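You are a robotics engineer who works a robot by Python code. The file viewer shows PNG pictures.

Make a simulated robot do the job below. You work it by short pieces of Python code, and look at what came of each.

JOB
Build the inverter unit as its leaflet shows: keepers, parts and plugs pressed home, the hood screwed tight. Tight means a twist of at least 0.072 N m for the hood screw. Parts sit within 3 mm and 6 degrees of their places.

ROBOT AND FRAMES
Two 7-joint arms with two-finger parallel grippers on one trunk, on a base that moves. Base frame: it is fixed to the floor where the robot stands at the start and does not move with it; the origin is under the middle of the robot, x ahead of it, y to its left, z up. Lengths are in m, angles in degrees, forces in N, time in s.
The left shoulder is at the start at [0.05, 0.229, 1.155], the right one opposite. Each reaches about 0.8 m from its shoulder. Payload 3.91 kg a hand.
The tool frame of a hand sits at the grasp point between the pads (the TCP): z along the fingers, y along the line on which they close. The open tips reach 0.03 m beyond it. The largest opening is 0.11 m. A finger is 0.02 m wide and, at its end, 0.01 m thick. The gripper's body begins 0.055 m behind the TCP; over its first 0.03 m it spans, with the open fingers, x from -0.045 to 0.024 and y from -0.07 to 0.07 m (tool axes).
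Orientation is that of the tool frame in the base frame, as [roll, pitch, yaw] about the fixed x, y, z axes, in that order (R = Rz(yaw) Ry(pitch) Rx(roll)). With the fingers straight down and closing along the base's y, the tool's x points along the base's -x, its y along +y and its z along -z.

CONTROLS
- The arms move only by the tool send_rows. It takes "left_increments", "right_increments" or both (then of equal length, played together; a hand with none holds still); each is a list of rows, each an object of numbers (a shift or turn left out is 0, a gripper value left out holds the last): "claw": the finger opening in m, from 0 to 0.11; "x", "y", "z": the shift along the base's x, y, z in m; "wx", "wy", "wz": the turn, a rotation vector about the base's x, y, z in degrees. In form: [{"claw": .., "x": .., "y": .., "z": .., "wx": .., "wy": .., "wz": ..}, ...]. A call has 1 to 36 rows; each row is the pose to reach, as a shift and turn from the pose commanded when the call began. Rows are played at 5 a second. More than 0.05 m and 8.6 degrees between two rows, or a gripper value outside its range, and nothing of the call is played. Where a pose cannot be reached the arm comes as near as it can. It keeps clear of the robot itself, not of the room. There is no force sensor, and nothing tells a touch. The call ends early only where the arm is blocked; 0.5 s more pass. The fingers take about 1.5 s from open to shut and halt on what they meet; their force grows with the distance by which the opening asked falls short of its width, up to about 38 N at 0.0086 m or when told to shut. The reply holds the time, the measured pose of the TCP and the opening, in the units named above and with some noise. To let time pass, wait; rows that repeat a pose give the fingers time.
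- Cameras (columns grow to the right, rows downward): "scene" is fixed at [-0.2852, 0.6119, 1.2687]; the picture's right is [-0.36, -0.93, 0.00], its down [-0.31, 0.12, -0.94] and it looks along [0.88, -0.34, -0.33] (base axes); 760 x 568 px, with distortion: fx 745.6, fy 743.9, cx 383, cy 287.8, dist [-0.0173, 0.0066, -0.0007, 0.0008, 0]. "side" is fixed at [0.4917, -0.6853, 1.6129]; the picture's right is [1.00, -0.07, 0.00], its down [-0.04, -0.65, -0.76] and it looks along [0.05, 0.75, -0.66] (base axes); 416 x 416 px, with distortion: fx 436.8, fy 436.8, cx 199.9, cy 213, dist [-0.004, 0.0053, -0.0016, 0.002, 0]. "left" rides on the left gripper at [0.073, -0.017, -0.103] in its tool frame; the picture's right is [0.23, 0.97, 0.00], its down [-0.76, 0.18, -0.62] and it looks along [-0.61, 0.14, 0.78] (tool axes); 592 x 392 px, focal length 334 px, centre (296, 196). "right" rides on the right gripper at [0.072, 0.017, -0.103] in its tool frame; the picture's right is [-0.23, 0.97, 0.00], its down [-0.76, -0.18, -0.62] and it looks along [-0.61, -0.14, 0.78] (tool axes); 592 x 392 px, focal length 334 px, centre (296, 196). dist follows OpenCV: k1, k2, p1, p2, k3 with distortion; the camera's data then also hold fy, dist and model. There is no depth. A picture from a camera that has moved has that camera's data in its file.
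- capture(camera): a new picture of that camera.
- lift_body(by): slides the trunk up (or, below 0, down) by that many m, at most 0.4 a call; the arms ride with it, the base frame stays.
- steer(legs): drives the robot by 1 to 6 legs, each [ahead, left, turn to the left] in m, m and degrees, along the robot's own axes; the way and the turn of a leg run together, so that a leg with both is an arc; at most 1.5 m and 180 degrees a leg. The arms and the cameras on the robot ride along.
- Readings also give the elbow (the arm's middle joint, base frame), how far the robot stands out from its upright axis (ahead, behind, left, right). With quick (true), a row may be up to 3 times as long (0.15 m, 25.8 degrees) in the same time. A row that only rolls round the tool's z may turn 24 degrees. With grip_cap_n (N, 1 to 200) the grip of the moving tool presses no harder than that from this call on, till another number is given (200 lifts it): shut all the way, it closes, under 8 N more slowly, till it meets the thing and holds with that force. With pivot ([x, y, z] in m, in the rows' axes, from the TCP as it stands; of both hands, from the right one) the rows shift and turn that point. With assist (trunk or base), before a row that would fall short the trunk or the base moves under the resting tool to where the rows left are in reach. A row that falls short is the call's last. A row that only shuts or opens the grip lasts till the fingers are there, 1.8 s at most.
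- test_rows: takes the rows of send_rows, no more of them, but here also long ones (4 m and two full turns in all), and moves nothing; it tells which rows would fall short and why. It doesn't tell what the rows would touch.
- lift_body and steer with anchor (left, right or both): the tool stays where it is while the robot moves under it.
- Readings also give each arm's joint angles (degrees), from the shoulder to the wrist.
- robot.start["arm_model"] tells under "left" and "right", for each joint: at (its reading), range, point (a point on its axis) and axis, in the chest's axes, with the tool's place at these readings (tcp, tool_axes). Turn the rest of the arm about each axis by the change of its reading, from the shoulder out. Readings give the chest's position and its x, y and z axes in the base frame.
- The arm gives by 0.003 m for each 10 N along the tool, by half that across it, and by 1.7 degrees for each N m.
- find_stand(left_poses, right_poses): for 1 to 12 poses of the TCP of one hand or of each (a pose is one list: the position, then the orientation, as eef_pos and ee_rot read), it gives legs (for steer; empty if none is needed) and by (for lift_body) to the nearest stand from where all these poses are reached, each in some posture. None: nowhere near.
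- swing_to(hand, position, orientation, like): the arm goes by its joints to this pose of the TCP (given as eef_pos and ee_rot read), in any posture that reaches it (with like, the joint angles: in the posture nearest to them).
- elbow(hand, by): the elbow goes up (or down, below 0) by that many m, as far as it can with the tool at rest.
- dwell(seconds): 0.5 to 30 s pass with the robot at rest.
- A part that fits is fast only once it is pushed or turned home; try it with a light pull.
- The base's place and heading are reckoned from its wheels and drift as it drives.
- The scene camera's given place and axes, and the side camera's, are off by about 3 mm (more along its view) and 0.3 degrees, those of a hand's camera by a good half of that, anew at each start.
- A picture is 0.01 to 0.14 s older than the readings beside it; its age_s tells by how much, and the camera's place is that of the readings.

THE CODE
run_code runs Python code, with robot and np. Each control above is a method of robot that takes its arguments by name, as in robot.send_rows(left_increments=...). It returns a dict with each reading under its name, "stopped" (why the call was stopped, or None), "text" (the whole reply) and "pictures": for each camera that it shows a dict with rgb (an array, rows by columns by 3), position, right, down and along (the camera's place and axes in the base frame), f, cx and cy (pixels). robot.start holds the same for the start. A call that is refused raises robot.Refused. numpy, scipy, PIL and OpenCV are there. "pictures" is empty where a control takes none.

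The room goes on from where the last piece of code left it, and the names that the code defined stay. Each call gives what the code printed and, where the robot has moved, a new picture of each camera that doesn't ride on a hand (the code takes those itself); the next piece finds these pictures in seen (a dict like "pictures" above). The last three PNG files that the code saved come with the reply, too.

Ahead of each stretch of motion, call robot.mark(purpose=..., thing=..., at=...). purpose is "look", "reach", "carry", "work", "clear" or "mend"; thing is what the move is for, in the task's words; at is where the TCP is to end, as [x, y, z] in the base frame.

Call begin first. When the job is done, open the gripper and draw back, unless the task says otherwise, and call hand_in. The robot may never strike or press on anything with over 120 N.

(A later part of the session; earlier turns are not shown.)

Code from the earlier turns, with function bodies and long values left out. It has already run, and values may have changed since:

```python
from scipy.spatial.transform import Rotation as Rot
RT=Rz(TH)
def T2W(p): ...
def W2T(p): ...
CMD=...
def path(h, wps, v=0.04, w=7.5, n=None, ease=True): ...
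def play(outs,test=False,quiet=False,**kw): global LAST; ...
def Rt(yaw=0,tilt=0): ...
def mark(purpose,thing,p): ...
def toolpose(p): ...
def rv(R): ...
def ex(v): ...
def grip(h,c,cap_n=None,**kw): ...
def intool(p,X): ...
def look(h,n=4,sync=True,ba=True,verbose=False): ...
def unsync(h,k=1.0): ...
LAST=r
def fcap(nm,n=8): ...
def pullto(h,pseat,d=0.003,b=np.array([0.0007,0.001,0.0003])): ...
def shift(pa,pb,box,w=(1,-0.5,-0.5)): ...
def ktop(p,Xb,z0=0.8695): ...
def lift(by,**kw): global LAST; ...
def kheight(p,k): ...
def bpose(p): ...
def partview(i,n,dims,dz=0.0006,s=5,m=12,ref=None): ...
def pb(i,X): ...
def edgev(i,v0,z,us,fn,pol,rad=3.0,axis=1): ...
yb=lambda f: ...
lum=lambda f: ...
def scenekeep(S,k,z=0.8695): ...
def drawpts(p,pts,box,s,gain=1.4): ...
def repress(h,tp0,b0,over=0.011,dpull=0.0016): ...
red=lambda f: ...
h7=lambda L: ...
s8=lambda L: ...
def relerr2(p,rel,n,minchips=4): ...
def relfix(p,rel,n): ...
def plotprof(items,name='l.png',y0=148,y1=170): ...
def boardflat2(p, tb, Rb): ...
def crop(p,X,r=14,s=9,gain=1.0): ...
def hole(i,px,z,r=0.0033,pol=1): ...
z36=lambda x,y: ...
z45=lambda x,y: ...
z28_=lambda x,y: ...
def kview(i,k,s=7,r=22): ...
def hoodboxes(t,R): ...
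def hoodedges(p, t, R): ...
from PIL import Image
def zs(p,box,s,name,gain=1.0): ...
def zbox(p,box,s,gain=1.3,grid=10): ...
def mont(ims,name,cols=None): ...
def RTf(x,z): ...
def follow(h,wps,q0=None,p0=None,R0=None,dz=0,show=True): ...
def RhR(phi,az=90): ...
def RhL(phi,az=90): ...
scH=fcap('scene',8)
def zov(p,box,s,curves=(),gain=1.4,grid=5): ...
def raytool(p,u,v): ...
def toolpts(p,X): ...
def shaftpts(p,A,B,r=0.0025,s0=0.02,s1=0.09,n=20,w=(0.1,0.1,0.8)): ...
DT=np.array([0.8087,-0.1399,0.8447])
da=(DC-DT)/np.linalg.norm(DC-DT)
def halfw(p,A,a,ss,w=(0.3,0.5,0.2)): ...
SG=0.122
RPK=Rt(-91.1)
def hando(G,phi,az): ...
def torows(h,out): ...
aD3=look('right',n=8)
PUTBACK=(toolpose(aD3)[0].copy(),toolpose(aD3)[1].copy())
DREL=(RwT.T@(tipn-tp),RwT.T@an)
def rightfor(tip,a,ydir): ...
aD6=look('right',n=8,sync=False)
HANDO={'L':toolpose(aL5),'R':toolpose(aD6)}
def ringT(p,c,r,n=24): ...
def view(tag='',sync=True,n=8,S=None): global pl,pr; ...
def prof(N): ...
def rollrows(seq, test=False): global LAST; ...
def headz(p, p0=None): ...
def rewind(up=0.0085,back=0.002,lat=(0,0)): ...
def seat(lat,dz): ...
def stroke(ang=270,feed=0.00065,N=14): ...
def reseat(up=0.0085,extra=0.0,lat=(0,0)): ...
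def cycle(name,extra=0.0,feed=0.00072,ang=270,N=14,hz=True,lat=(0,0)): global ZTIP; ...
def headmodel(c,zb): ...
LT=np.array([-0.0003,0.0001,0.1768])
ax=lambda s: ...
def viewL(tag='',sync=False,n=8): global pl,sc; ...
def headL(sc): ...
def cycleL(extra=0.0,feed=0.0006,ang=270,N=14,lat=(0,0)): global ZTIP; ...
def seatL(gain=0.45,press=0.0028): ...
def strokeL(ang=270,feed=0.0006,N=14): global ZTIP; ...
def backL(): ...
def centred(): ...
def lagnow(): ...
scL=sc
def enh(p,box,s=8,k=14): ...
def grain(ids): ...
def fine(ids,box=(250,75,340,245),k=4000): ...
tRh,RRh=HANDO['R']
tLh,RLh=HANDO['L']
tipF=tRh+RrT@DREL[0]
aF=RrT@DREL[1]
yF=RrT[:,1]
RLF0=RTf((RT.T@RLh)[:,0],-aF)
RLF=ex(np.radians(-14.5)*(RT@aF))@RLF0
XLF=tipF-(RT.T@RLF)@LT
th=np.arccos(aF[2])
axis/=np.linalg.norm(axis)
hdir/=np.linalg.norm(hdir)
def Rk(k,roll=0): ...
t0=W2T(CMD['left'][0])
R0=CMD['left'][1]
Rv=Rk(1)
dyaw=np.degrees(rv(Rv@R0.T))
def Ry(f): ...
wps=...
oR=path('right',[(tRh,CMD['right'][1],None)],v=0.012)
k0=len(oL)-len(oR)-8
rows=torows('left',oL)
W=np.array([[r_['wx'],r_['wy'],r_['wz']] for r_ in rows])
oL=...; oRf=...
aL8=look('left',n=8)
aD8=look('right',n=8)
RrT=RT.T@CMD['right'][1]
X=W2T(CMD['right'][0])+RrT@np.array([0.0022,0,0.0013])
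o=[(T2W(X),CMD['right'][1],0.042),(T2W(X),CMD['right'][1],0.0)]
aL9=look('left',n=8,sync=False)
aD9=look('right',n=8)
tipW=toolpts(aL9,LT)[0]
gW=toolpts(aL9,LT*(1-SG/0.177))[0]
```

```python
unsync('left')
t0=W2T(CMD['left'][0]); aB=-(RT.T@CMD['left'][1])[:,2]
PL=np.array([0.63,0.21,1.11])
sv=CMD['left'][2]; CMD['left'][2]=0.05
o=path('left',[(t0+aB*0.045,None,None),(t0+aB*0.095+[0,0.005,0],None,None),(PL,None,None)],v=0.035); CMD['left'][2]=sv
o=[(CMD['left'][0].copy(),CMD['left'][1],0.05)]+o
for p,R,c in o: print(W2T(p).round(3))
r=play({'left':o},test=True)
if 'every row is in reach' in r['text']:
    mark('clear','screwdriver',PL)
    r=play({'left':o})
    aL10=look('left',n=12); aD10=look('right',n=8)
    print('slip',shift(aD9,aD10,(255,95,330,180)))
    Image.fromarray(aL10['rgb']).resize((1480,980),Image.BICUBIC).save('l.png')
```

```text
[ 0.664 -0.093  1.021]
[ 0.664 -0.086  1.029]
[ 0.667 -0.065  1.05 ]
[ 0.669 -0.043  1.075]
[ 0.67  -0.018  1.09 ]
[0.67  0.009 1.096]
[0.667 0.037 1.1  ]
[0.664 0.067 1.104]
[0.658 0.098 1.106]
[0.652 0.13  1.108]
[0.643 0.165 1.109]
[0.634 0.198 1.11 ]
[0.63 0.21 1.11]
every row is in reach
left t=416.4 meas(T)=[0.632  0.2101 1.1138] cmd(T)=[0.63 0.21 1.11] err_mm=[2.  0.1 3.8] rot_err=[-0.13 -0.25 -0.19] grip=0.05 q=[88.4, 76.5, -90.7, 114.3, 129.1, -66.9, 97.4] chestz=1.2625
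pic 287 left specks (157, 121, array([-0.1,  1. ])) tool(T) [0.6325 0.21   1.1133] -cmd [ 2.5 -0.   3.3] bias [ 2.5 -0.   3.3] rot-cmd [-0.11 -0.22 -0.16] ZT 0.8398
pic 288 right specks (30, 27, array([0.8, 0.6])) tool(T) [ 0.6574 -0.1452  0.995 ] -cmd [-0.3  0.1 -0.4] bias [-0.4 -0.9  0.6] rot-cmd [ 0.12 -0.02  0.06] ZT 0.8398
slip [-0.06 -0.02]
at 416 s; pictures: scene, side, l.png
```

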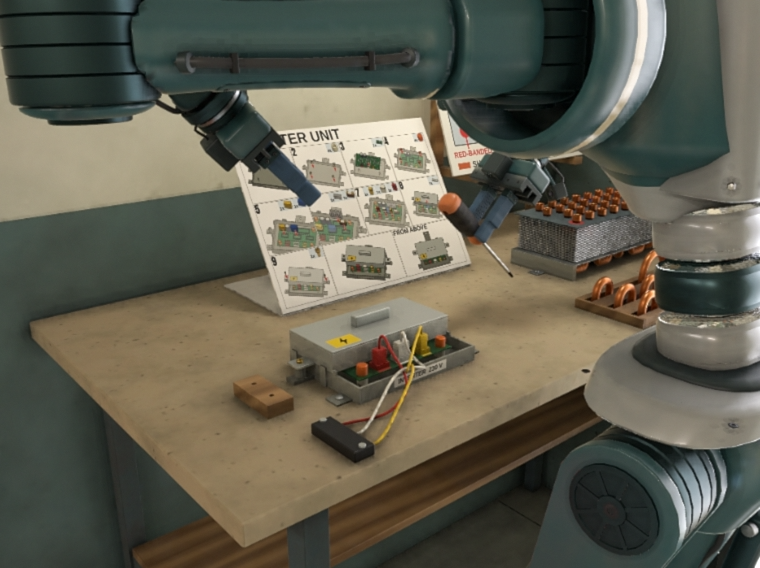

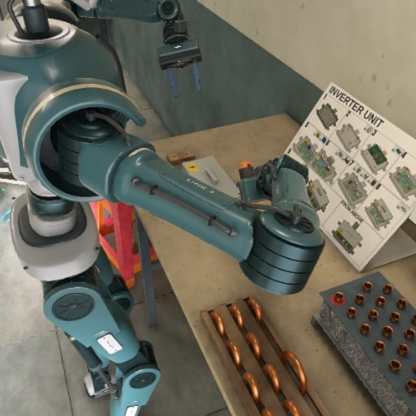

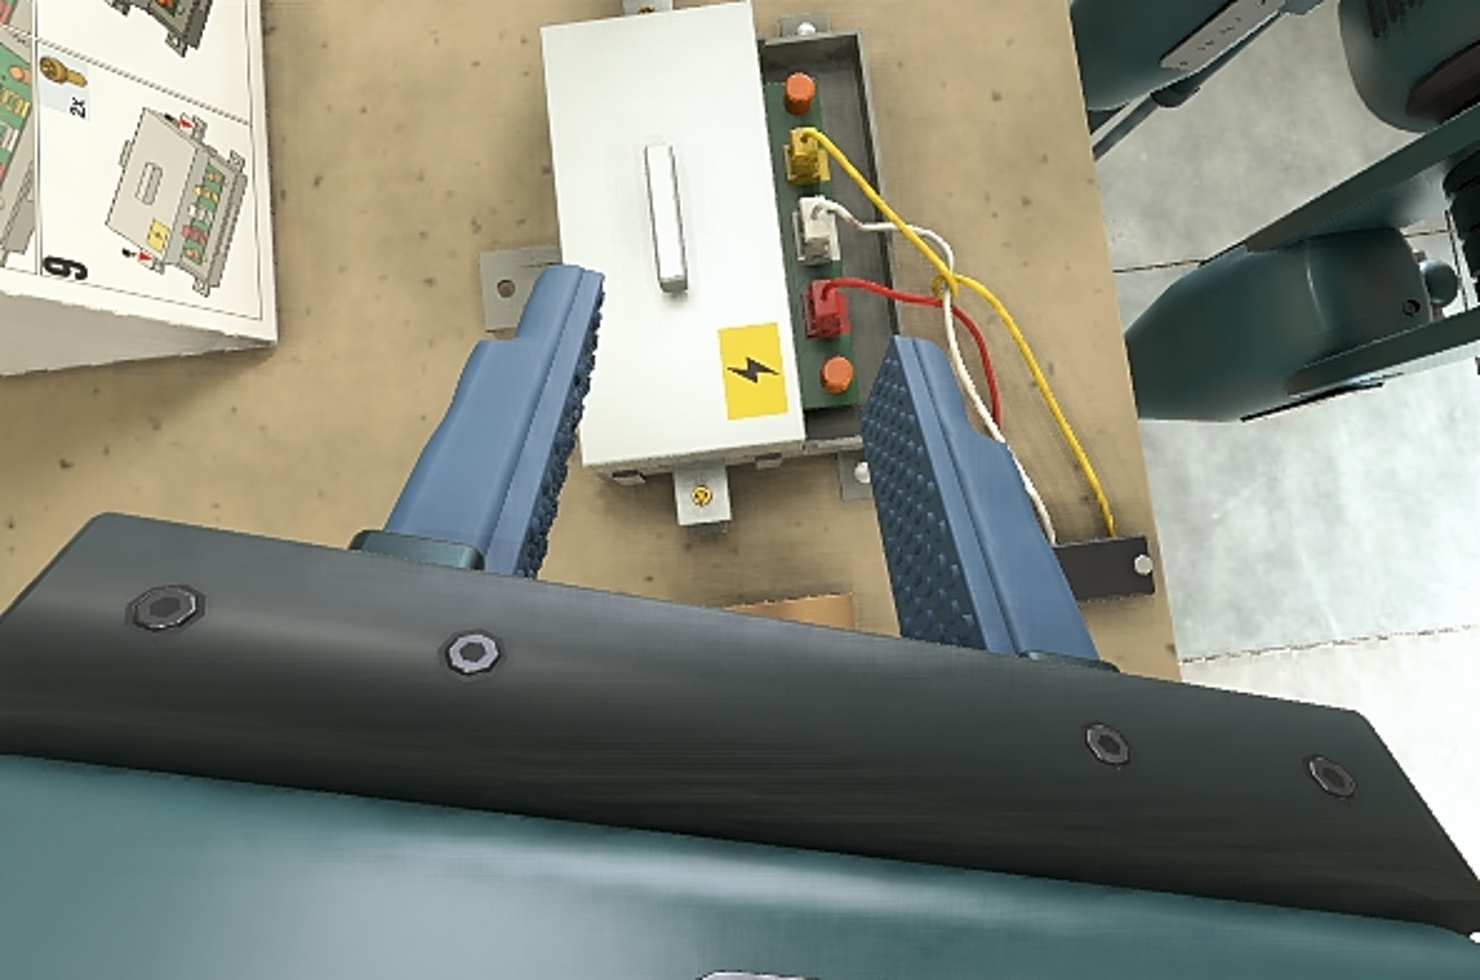

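```python
unsync('right')
tPB,RPB=PUTBACK
RPBc=RPK
Rmid=ex(rv(CMD['right'][1]@Rt(-185).T)*0.18)@Rt(-185)
o=path('right',[([0.705,-0.215,0.985],Rmid,None),(tPB+[-0.025,0.005,0.065],Rt(-104),None),(tPB+[-0.002,0,0.027],RPBc,None),(tPB+[-0.0005,0,0.007],RPBc,None)],v=0.028,w=8.0)
o=o[:-1]+[(T2W(tPB+[-0.0007,0,0.0095]),RPBc,0.0),o[-1]]
for p,R,c in o[-9:]:
    Rn=RT.T@R; tip=W2T(p)+Rn@DREL[0]; end=tip+Rn@DREL[1]*0.203
    print(W2T(p).round(3),'tip',tip.round(3),'end',end.round(3))
print(len(o))
r=play({'right':o},test=True)
if 'every row is in reach' in r['text']:
    mark('carry','screwdriver',tPB)
    r=play({'right':o})
    aD11=look('right',n=8)
    print('slip',shift(aD10,aD11,(255,95,330,180)),'to go',((tPB-toolpose(aD11)[0])*1000).round(1))
    Image.fromarray(aD11['rgb']).resize((1184,784),Image.BICUBIC).save('r.png')
```

```text
[ 0.799 -0.262  0.915] tip [ 0.798 -0.143  0.955] end [ 0.81  -0.324  0.863]
[ 0.8   -0.262  0.913] tip [ 0.802 -0.14   0.941] end [ 0.808 -0.329  0.867]
[ 0.801 -0.262  0.91 ] tip [ 0.804 -0.138  0.926] end [ 0.806 -0.333  0.871]
[ 0.802 -0.262  0.908] tip [ 0.806 -0.137  0.911] end [ 0.804 -0.337  0.875]
[ 0.803 -0.262  0.905] tip [ 0.807 -0.137  0.895] end [ 0.803 -0.34   0.879]
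[ 0.804 -0.262  0.901] tip [ 0.807 -0.139  0.879] end [ 0.803 -0.342  0.884]
[ 0.806 -0.262  0.889] tip [ 0.807 -0.14   0.862] end [ 0.804 -0.342  0.876]
[ 0.806 -0.262  0.882] tip [ 0.808 -0.14   0.854] end [ 0.804 -0.342  0.868]
[ 0.806 -0.262  0.88 ] tip [ 0.808 -0.14   0.852] end [ 0.805 -0.342  0.866]
58
Traceback (most recent call last):
  File "code291", line 11, in <module>
    r=play({'right':o},test=True)
  File "code13", line 52, in play
    r=robot.test_rows(**args); print(r['text']); return r
Refused: the rows must be a list of 1 to 36 entries
at 416 s; pictures: none, as the robot has not moved
```

```python
def Ry(a): return Rot.from_euler('y',a,degrees=True).as_matrix()
print(np.abs(Rt(-91.1)-RPK).max(), Rt(0))
Rmid=ex(rv(CMD['right'][1]@Rt(-185).T)*0.18)@Rt(-185)
o=path('right',[([0.705,-0.215,0.985],Rmid,None),(tPB+[-0.025,0.005,0.065],Rt(-104),None),(tPB+[-0.002,0,0.027],RPBc,None),(tPB+[-0.0005,0,0.007],RPBc,None)],v=0.028,w=8.0)
o=o[:-1]+[(T2W(tPB+[-0.0007,0,0.0095]),RPBc,0.0),o[-1]]
for p,R,c in o:
    Rn=RT.T@R; tip=W2T(p)+Rn@DREL[0]; end=tip+Rn@DREL[1]*0.203
    print(W2T(p).round(3),'tip',tip.round(3),'leaflet gap',round(0.847+(tip[2]-0.84)*0.56-tip[0],3),'end',end.round(3))
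print(len(o))
r=play({'right':o},test=True)
```

```text
0.0 [[-0.9455 -0.3256  0.    ]
 [-0.3256  0.9455  0.    ]
 [ 0.      0.     -1.    ]]
[ 0.659 -0.147  0.994] tip [ 0.656 -0.221  0.893] leaflet gap 0.221 end [ 0.664 -0.077  1.036]
[ 0.662 -0.154  0.994] tip [ 0.67  -0.232  0.897] leaflet gap 0.209 end [ 0.659 -0.082  1.033]
[ 0.666 -0.161  0.994] tip [ 0.686 -0.242  0.9  ] leaflet gap 0.195 end [ 0.653 -0.089  1.03 ]
[ 0.67  -0.168  0.993] tip [ 0.702 -0.25   0.904] leaflet gap 0.181 end [ 0.648 -0.097  1.025]
[ 0.674 -0.175  0.993] tip [ 0.718 -0.257  0.909] leaflet gap 0.167 end [ 0.643 -0.105  1.02 ]
[ 0.678 -0.182  0.992] tip [ 0.734 -0.262  0.914] leaflet gap 0.154 end [ 0.638 -0.114  1.015]
[ 0.682 -0.188  0.991] tip [ 0.75  -0.265  0.919] leaflet gap 0.141 end [ 0.634 -0.125  1.009]
[ 0.686 -0.194  0.99 ] tip [ 0.765 -0.266  0.924] leaflet gap 0.129 end [ 0.631 -0.136  1.004]
[ 0.691 -0.2    0.989] tip [ 0.779 -0.265  0.929] leaflet gap 0.117 end [ 0.629 -0.147  0.998]
[ 0.695 -0.205  0.988] tip [ 0.793 -0.263  0.934] leaflet gap 0.107 end [ 0.628 -0.159  0.992]
[ 0.7   -0.21   0.986] tip [ 0.805 -0.259  0.939] leaflet gap 0.097 end [ 0.628 -0.172  0.986]
[ 0.705 -0.215  0.985] tip [ 0.816 -0.254  0.943] leaflet gap 0.089 end [ 0.629 -0.184  0.981]
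[ 0.709 -0.219  0.984] tip [ 0.825 -0.244  0.944] leaflet gap 0.08 end [ 0.631 -0.198  0.978]
[ 0.714 -0.223  0.982] tip [ 0.833 -0.233  0.944] leaflet gap 0.072 end [ 0.633 -0.212  0.976]
[ 0.719 -0.226  0.981] tip [ 0.838 -0.222  0.943] leaflet gap 0.067 end [ 0.637 -0.225  0.973]
[ 0.723 -0.229  0.979] tip [ 0.842 -0.211  0.943] leaflet gap 0.063 end [ 0.642 -0.239  0.97 ]
[ 0.728 -0.233  0.976] tip [ 0.843 -0.199  0.942] leaflet gap 0.061 end [ 0.649 -0.252  0.967]
[ 0.733 -0.236  0.974] tip [ 0.844 -0.188  0.941] leaflet gap 0.06 end [ 0.657 -0.265  0.964]
[ 0.738 -0.239  0.971] tip [ 0.842 -0.178  0.939] leaflet gap 0.06 end [ 0.666 -0.277  0.96 ]
[ 0.743 -0.241  0.968] tip [ 0.84  -0.168  0.937] leaflet gap 0.062 end [ 0.677 -0.288  0.956]
[ 0.749 -0.244  0.964] tip [ 0.836 -0.16   0.934] leaflet gap 0.064 end [ 0.689 -0.299  0.951]
[ 0.755 -0.247  0.959] tip [ 0.831 -0.152  0.93 ] leaflet gap 0.066 end [ 0.702 -0.308  0.946]
[ 0.761 -0.25   0.954] tip [ 0.826 -0.146  0.926] leaflet gap 0.069 end [ 0.717 -0.317  0.941]
[ 0.769 -0.252  0.949] tip [ 0.82  -0.142  0.92 ] leaflet gap 0.072 end [ 0.733 -0.325  0.935]
[ 0.776 -0.255  0.942] tip [ 0.814 -0.139  0.914] leaflet gap 0.074 end [ 0.751 -0.331  0.928]
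[ 0.786 -0.258  0.933] tip [ 0.81  -0.138  0.905] leaflet gap 0.074 end [ 0.77  -0.337  0.919]
[ 0.801 -0.261  0.911] tip [ 0.81  -0.14   0.883] leaflet gap 0.061 end [ 0.795 -0.342  0.897]
[ 0.806 -0.262  0.888] tip [ 0.808 -0.14   0.86 ] leaflet gap 0.051 end [ 0.804 -0.342  0.874]
[ 0.806 -0.262  0.882] tip [ 0.808 -0.14   0.854] leaflet gap 0.047 end [ 0.804 -0.342  0.868]
[ 0.806 -0.262  0.88 ] tip [ 0.808 -0.14   0.852] leaflet gap 0.046 end [ 0.805 -0.342  0.866]
30
every row is in reach
at 416 s; pictures: scene, side
```

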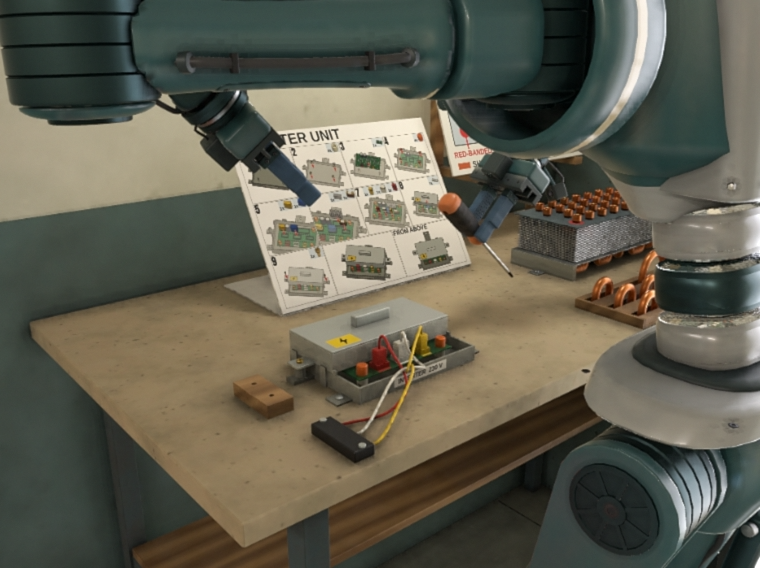

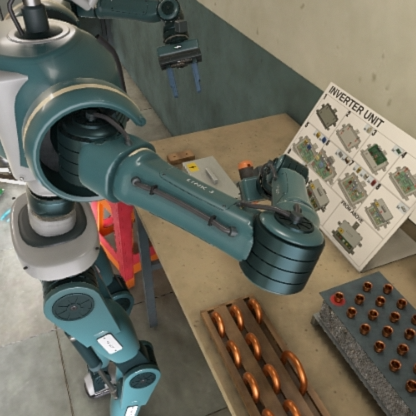

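```python
mark('carry','screwdriver',tPB)
r=play({'right':o})
aD11=look('right',n=8)
print('slip',shift(aD10,aD11,(255,95,330,180)),'vs pick',shift(aD3,aD11,(255,95,330,180)),'to go',((tPB-toolpose(aD11)[0])*1000).round(1))
Image.fromarray(aD11['rgb']).resize((1184,784),Image.BICUBIC).save('r.png')
```

```text
right t=422.9 meas(T)=[ 0.8067 -0.2609  0.8804] cmd(T)=[ 0.8064 -0.2619  0.8796] err_mm=[0.4 1.1 0.8] rot_err=[-0.1  0.2  0.1] grip=0.0272 q=[76.7, 33.3, -104.6, 65.8, -91.6, 65.7, -54.4] chestz=1.2628
pic 289 right specks (40, 35, array([ 0.1, -0.2])) tool(T) [ 0.8063 -0.2609  0.8802] -cmd [-0.1  1.   0.7] bias [-0.1  1.   0.7] rot-cmd [-0.2   0.12  0.1 ] ZT 0.8398
slip [-0.6  -0.48] vs pick [-0.07 -2.29] to go [ 0.6 -1.  -7.7]
at 423 s; pictures: scene, side, r.png
```

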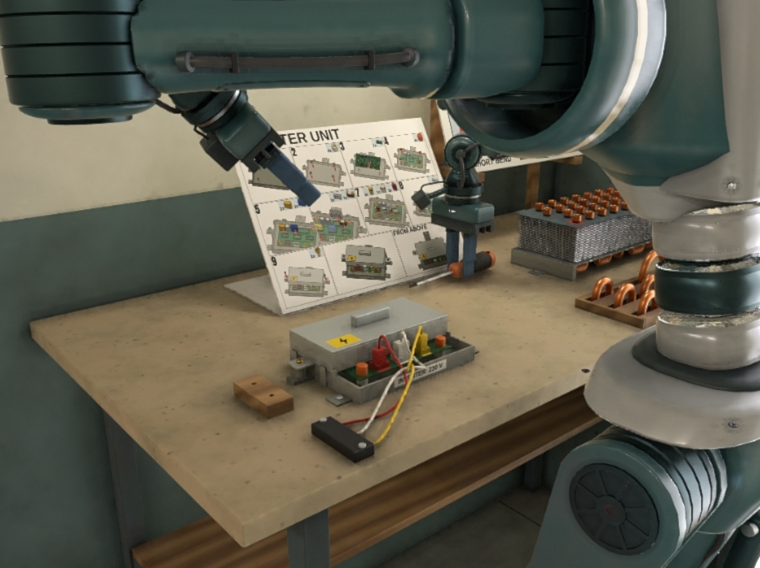

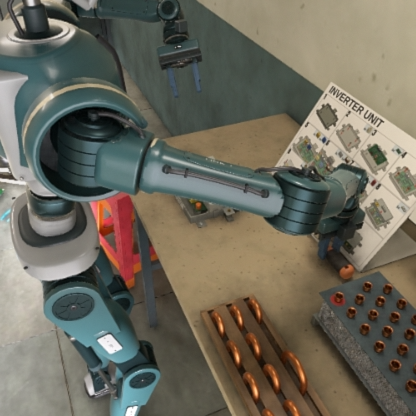

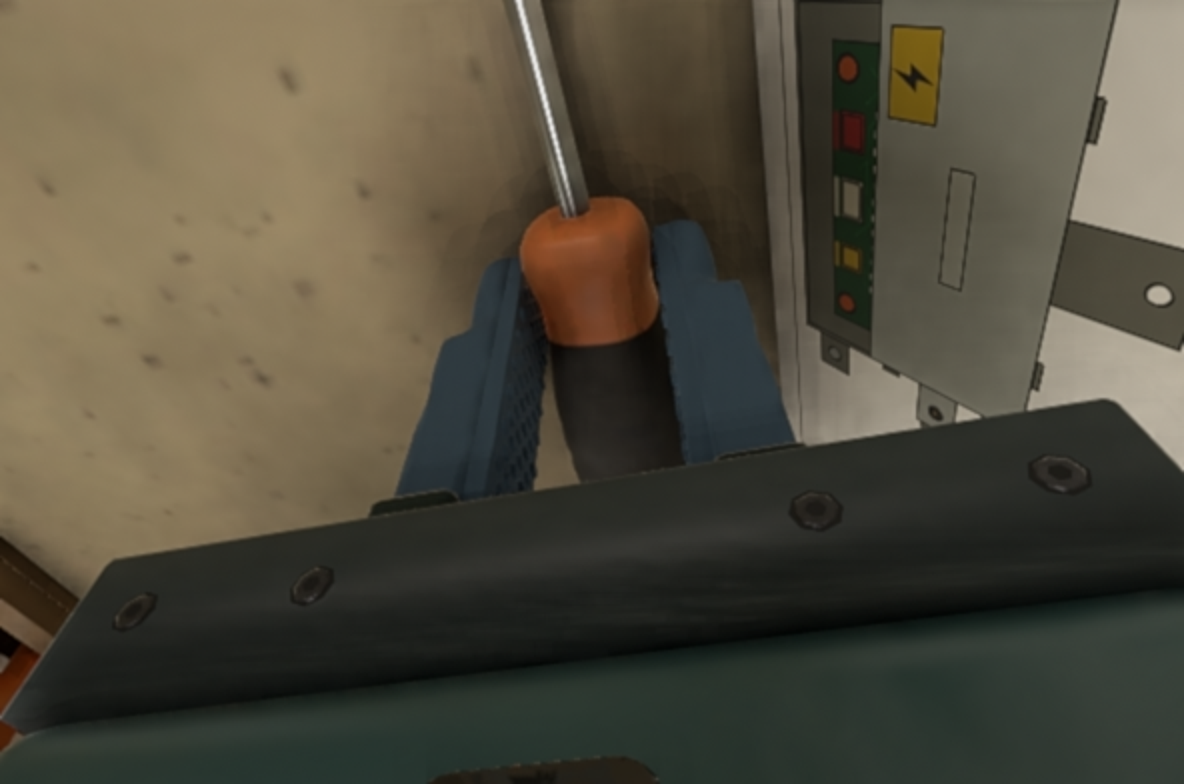

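```python
o=path('right',[(tPB+[0,0.0003,-0.0005],RPBc,None)],n=4)
r=play({'right':o})
aD12=look('right',n=8,sync=False)
print('to go',((tPB-toolpose(aD12)[0])*1000).round(1))
if abs((tPB-toolpose(aD12)[0])[2])<0.0016:
    mark('clear','screwdriver',[0.66,-0.27,1.05])
    r=grip('right',0.038)
    aD13=look('right',n=8,sync=False)
    line=np.array([DT+da*s for s in np.arange(0,0.205,0.005)])
    mont([zov(aD13,(220,0,380,250),3.5,[line],1.4,10),zov(fcap('scene',8),(400,235,505,305),10,[line],1.2,10)],'a.png')
```

```text
right t=423.8 meas(T)=[ 0.8066 -0.2612  0.8753] cmd(T)=[ 0.8069 -0.2616  0.8721] err_mm=[-0.3  0.4  3.2] rot_err=[-0.1  0.1 -0. ] grip=0.0272 q=[76.0, 32.8, -104.6, 64.5, -91.6, 65.1, -55.0] chestz=1.2629
pic 290 right specks (34, 31, array([ 0.7, -0.2])) tool(T) [ 0.8071 -0.262   0.8739] -cmd [ 0.2 -0.4  1.9] bias [0.1 0.7 2.5] rot-cmd [-0.1   0.06  0.02] ZT 0.8398
to go [-0.2  0.1 -1.4]
right t=424.4 meas(T)=[ 0.8071 -0.2646  0.8718] cmd(T)=[ 0.8069 -0.2616  0.8721] err_mm=[ 0.3 -3.  -0.3] rot_err=[ 0.   0.1 -0. ] grip=0.0378 q=[75.7, 32.9, -104.6, 64.2, -91.6, 64.8, -55.3] chestz=1.2628
pic 291 right specks (30, 28, array([0.2, 0.4])) tool(T) [ 0.8072 -0.2636  0.8716] -cmd [ 0.3 -1.9 -0.4] bias [ 0.2 -0.9  0.2] rot-cmd [-0.02  0.08 -0.02] ZT 0.8398
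at 424 s; pictures: scene, side
```

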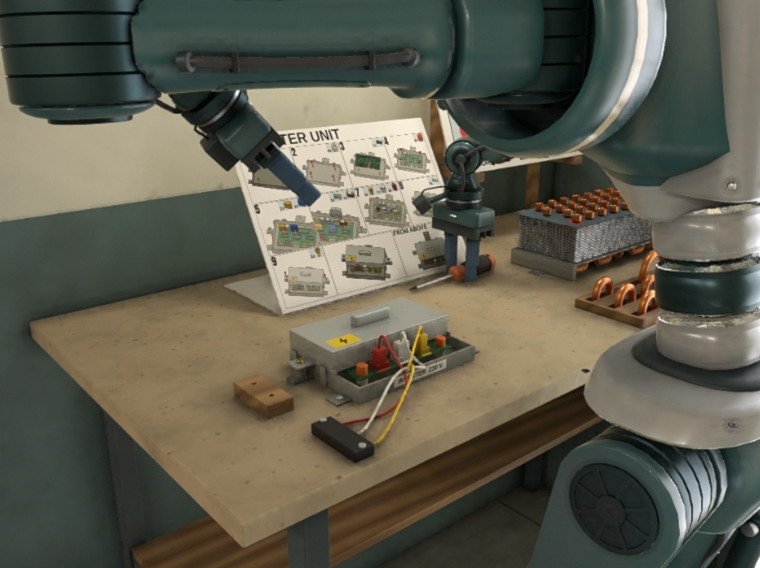

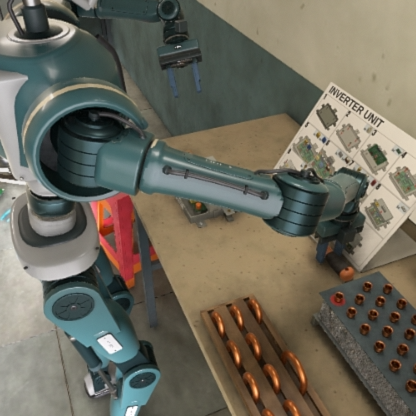

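```python
line=np.array([DT+da*s for s in np.arange(0,0.205,0.005)])
sc=fcap('scene',8)
mont([zov(aD13,(220,0,380,250),3.2,[line],1.4,10),zov(sc,(400,235,505,305),10,[line],1.2,10)],'c.png')
```

```text
at 424 s; pictures: none, as the robot has not moved
```

```python
import os
print(os.getcwd(), [ (f,os.path.getmtime(f)) for f in os.listdir('.') if f.endswith('.png')][-10:])
ims=[zov(aD13,(220,0,380,250),3.2,[line],1.4,10),zov(sc,(400,235,505,305),10,[line],1.2,10)]
print([i.size for i in ims])
ims[0].save('d1.png'); ims[1].save('d2.png')
```

```text
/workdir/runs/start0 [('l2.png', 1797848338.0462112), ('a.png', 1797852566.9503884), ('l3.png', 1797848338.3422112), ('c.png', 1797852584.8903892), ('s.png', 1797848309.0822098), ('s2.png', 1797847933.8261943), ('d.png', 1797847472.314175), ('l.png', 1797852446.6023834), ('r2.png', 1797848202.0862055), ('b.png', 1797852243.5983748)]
[(512, 800), (1050, 700)]
at 424 s; pictures: d1.png, d2.png
```

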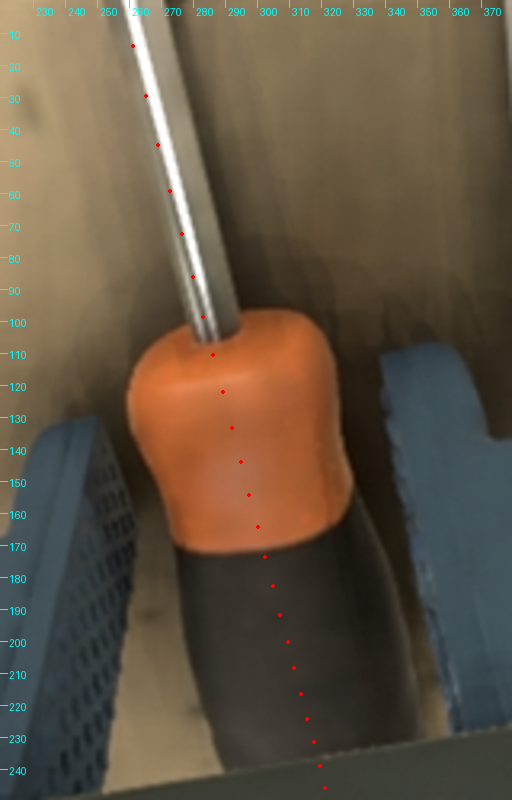

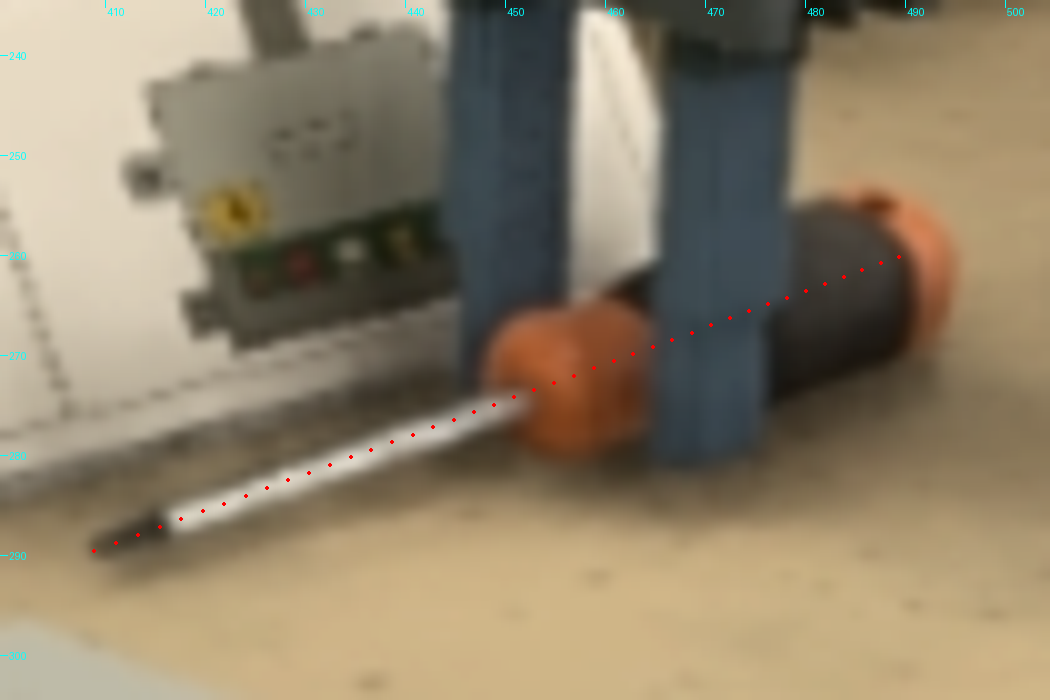

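```python
unsync('right')
t0=W2T(CMD['right'][0])
o=path('right',[(t0+[0,0,0.035],None,None),(t0+[-0.02,0,0.085],None,0.05),([0.68,-0.265,1.03],None,0.05)],v=0.035)
r=play({'right':o},test=True)
if 'every row is in reach' in r['text']:
    mark('clear','screwdriver',[0.68,-0.265,1.03])
    r=play({'right':o})
scF=fcap('scene',24); sdF=fcap('side',12)
zbox(scF,(270,280,490,420),7,1.35,0).save('a.png')
zbox(scF,(0,150,760,568),2.2,1.15,0).save('b.png')
```

```text
every row is in reach
right t=426.4 meas(T)=[ 0.6804 -0.2662  1.0311] cmd(T)=[ 0.68  -0.265  1.03 ] err_mm=[ 0.4 -1.2  1.1] rot_err=[-0.01 -0.4  -0.  ] grip=0.0502 q=[94.6, 57.4, -103.4, 112.1, -91.6, 80.1, -34.0] chestz=1.2632
at 426 s; pictures: scene, side, a.png, b.png
```

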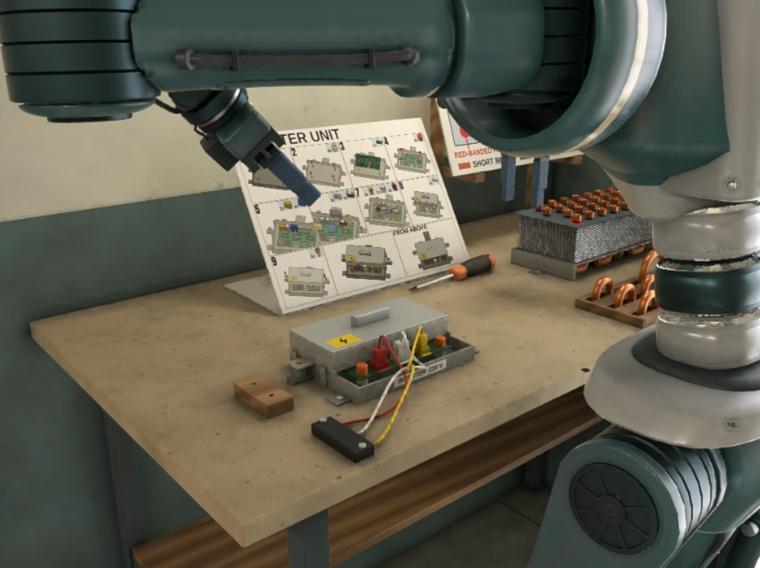

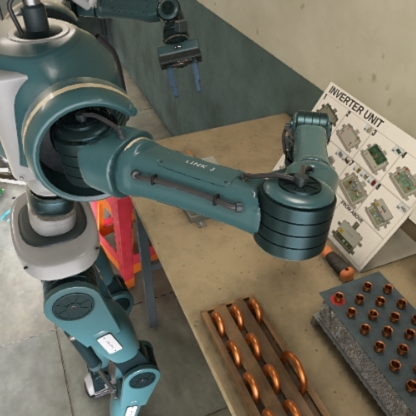

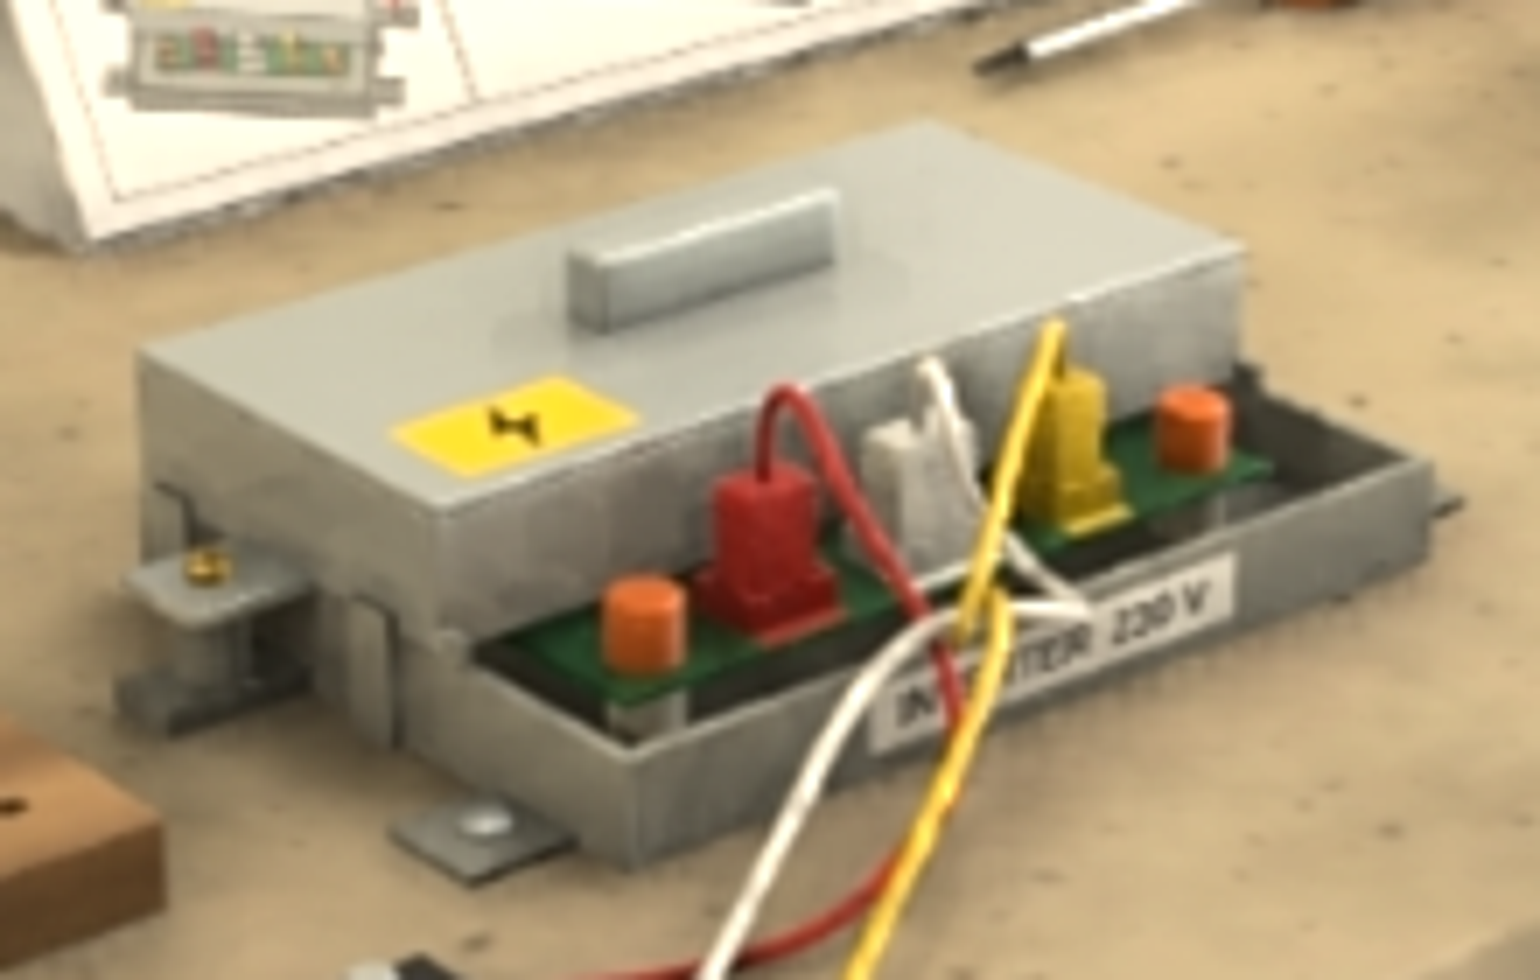

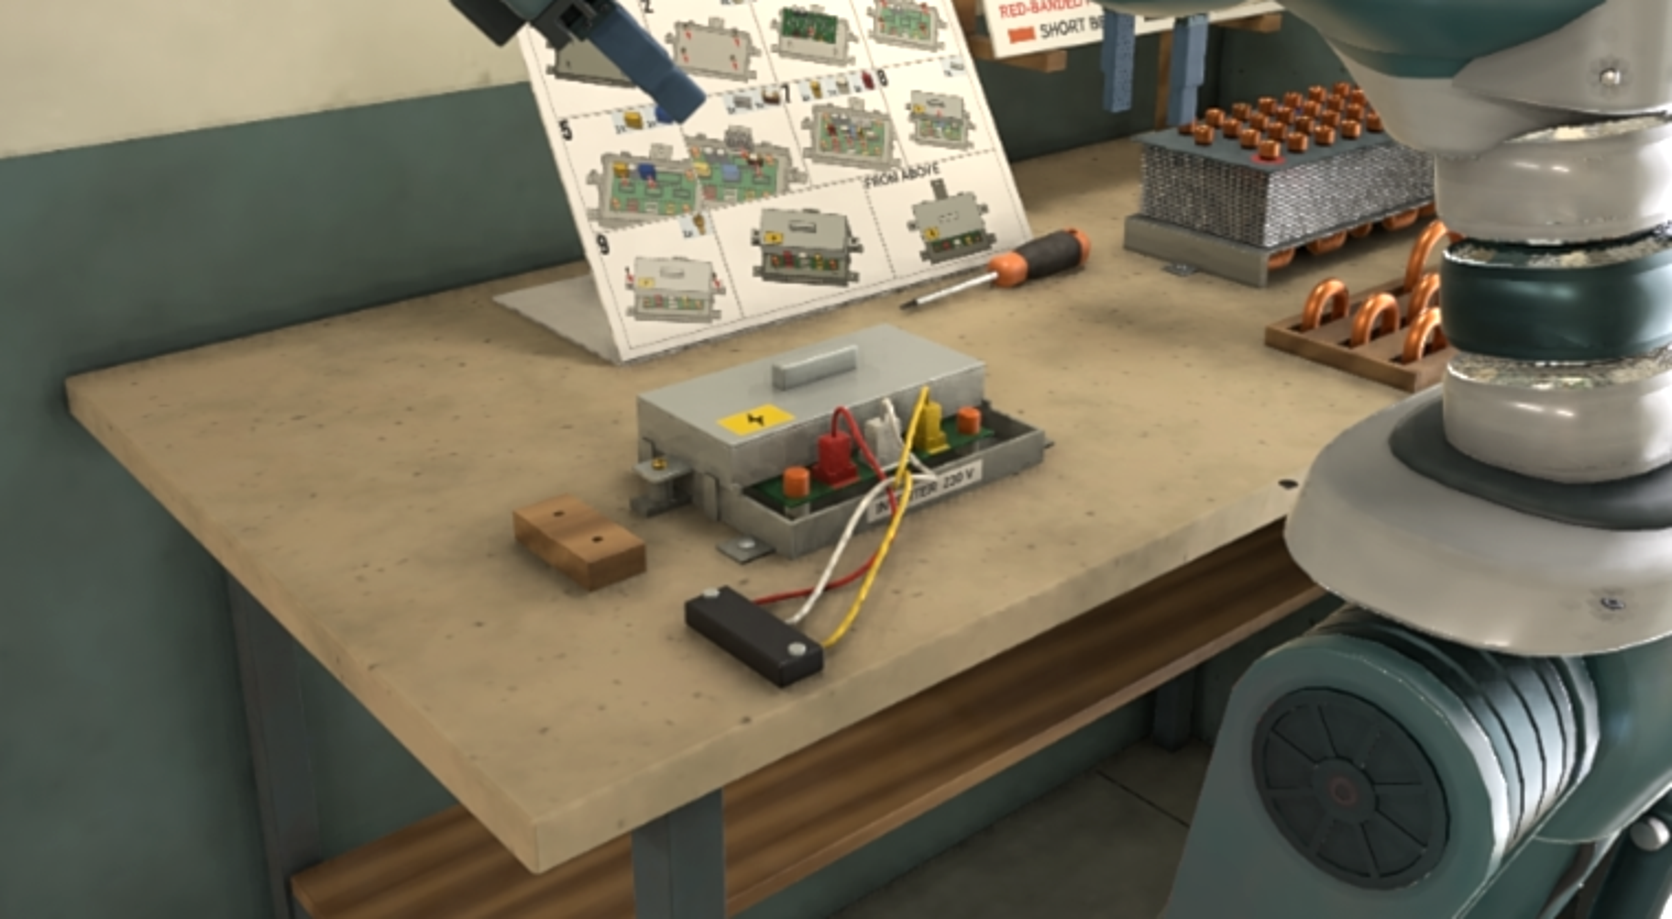

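```python
B={'keeper FL':(353,360,371,379),'keeper FR':(433,333,449,349),'red plug':(369,344,392,372),'white plug':(391,335,411,364),'yellow plug':(414,329,432,356),'hood label':(322,332,366,352)}
for k,b in B.items(): print(k,shift(scH,scF,b,w=(1,0,-1) if 'white' not in k else (0.3,0.5,0.2)).round(2))
print('left screw',shift(scL,scF,(294,356,305,365),w=(1,0,-1)).round(2))
sc0_={'rgb':robot.start['pictures']['scene']['rgb']}
for k,b in {'leaflet':(270,250,340,310),'block':(232,372,296,420),'lead block':(310,412,376,462),'condenser':(510,205,580,280),'driver':(445,250,500,285)}.items(): print(k,shift(sc0_,scF,b,w=(0.3,0.5,0.2)).round(2))
pF=look('left',n=16,sync=False)
zbox(pF,(180,0,480,230),5,1.0,0).save('a.png')
print(LAST['left_grip_width'],LAST['right_grip_width'])
```

```text
keeper FL [-0.15 -0.21]
keeper FR [-0.12 -0.19]
red plug [-0.13 -0.19]
white plug [-0.06 -0.  ]
yellow plug [-0.02 -0.1 ]
hood label [-0.26 -0.07]
left screw [-0.03 -0.04]
leaflet [0.02 0.04]
block [0.02 0.07]
lead block [-0.22 -0.37]
condenser [0.04 0.01]
driver [-0.26 -0.12]
pic 292 left specks (155, 134, array([0.1, 1.4])) tool(T) [0.6327 0.2098 1.1134] -cmd [ 0.2 -0.1  0.1] bias [ 2.7 -0.2  3.4] rot-cmd [-0.08 -0.19 -0.16] ZT 0.8398
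0.05 0.0502
at 426 s; pictures: a.png
```

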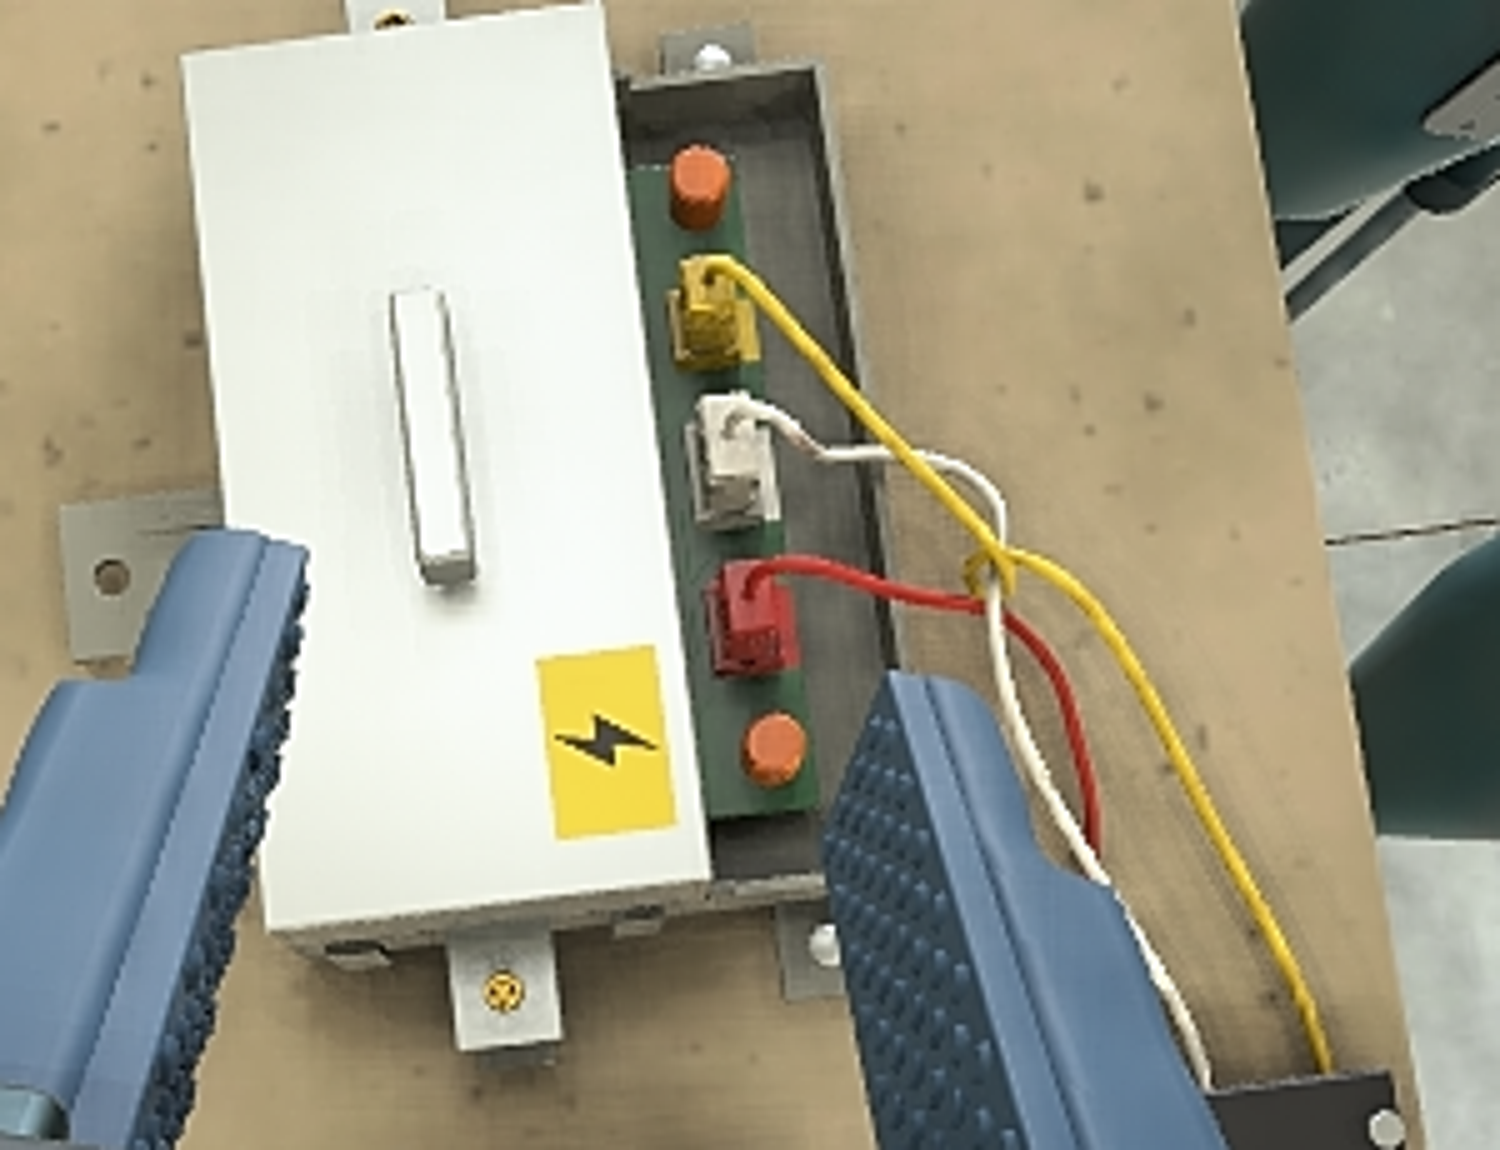

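```python
refs={n:v for n,v in globals().items() if isinstance(v,dict) and 'rgb' in v and np.asarray(v['rgb']).shape[:2]==(568,760)}
print(list(refs))
for n,v in refs.items():
    try: print(n.ljust(8),*[shift(v,scF,B[k],w=(1,-0.5,-0.5)).round(2) for k in ('keeper FL','keeper FR','red plug')],'case',shift(v,scF,(394,360,448,390),w=(0.3,0.5,0.2)).round(2))
    except Exception as e: print(n,'-')
mont([zbox(v,(345,325,455,390),8,1.4,0) for v in (scH,scF)],'a.png',1)
```

```text
['S0', 'S1', 'Sx', 'sc', 'S', 'S2', 'S3', 'S4', 'S5', 'S6', 'S7', 'S8', 'S9', 'S10', 'scH', 'sc0', 'scA', 'scS', 'scL', 'scF', 'sc0_']
S0       [-6.52 16.82] [ 2.37 14.95] [ 2.41 -3.63] case [0.3  0.07]
S1       [-6.07 16.87] [ 2.23 14.93] [ 1.86 -3.73] case [0.31 0.1 ]
Sx       [ 0.17 -0.16] [0.41 0.71] [ -2.4 -13.1] case [0.09 0.03]
sc       [0.05 0.  ] [-0.03 -0.  ] [-0.03 -0.02] case [ 0.01 -0.  ]
S        [ 0.26 -0.05] [0.47 0.8 ] [-0.66  0.94] case [ 0.11 -0.04]
S2       [ 0.31 -0.08] [0.36 2.01] [-1.56  0.62] case [0.11 0.07]
S3       [ 0.3 -0.1] [0.45 0.75] [-1.65 -0.5 ] case [ 0.15 -0.16]
S4       [ 0.45 -0.28] [ 2.14 -3.21] [2.77 1.75] case [ 0.58 -0.32]
S5       [0.14 0.07] [0.25 0.21] [-0.66  0.07] case [-0.45 -0.  ]
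S6       [ 0.16 -0.07] [-0.06  0.22] [-0.22 -0.28] case [ 0.04 -0.17]
S7       [ 0.13 -0.04] [0.02 0.26] [ 0.08 -0.01] case [-0.06  0.1 ]
S8       [ 0.14 -0.04] [0.02 0.25] [0.11 0.04] case [-0.07  0.09]
S9       [ 0.16 -0.03] [-0.03  0.22] [ 0.02 -0.15] case [-0.   -0.01]
S10      [ 0.06 -0.03] [0.11 0.31] [-0.07 -0.22] case [ 0.01 -0.  ]
scH      [-0.13 -0.19] [-0.12 -0.18] [-0.14 -0.17] case [-0.    0.01]
sc0      [ 0.03 -0.01] [ 0.   -0.05] [-0.06 -0.03] case [0. 0.]
scA      [ 0.02 -0.02] [0.   0.01] [-0.07 -0.02] case [0. 0.]
scS      [0.01 0.01] [-0.02 -0.08] [-0.05 -0.02] case [0.01 0.01]
scL      [0.02 0.01] [-0.03 -0.05] [-0.01 -0.02] case [ 0. -0.]
scF      [0. 0.] [0. 0.] [0. 0.] case [0. 0.]
sc0_     [-6.49 17.22] [ 2.03 14.95] [ 1.72 -5.33] case [0.31 0.07]
at 426 s; pictures: a.png
```

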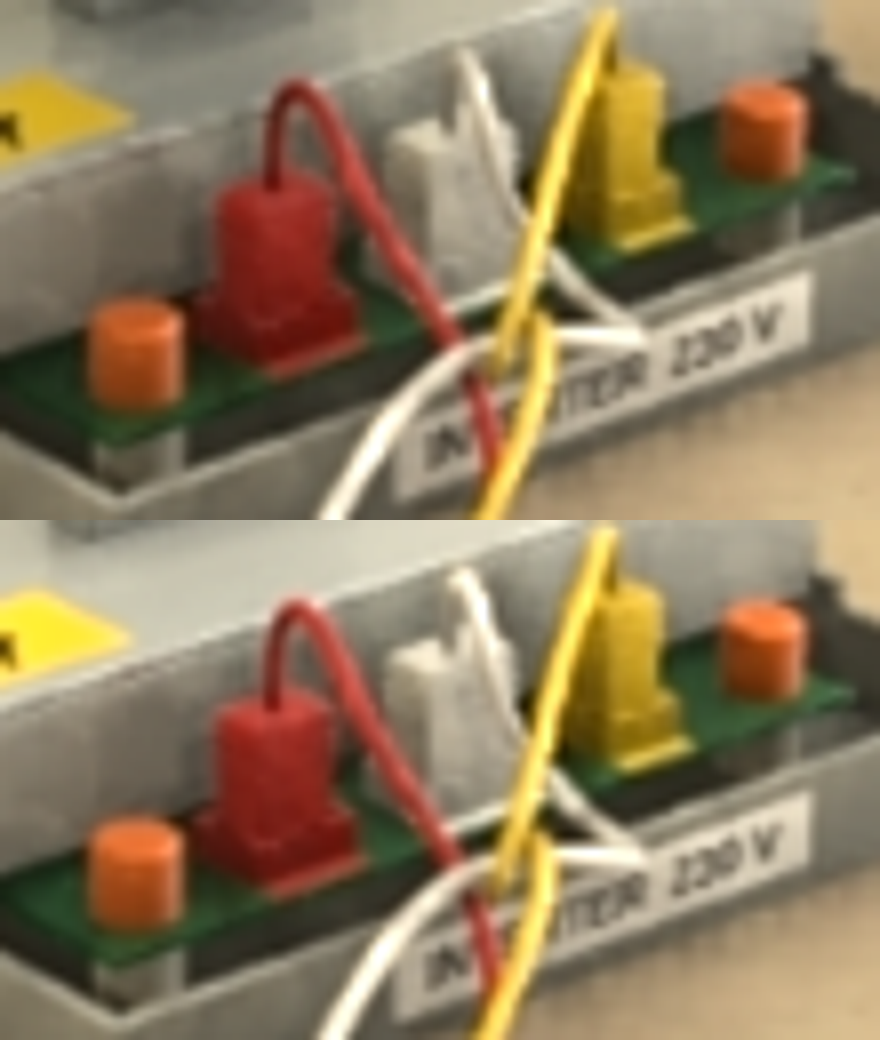

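Request:
hand_in()

```text
Handed in.
```

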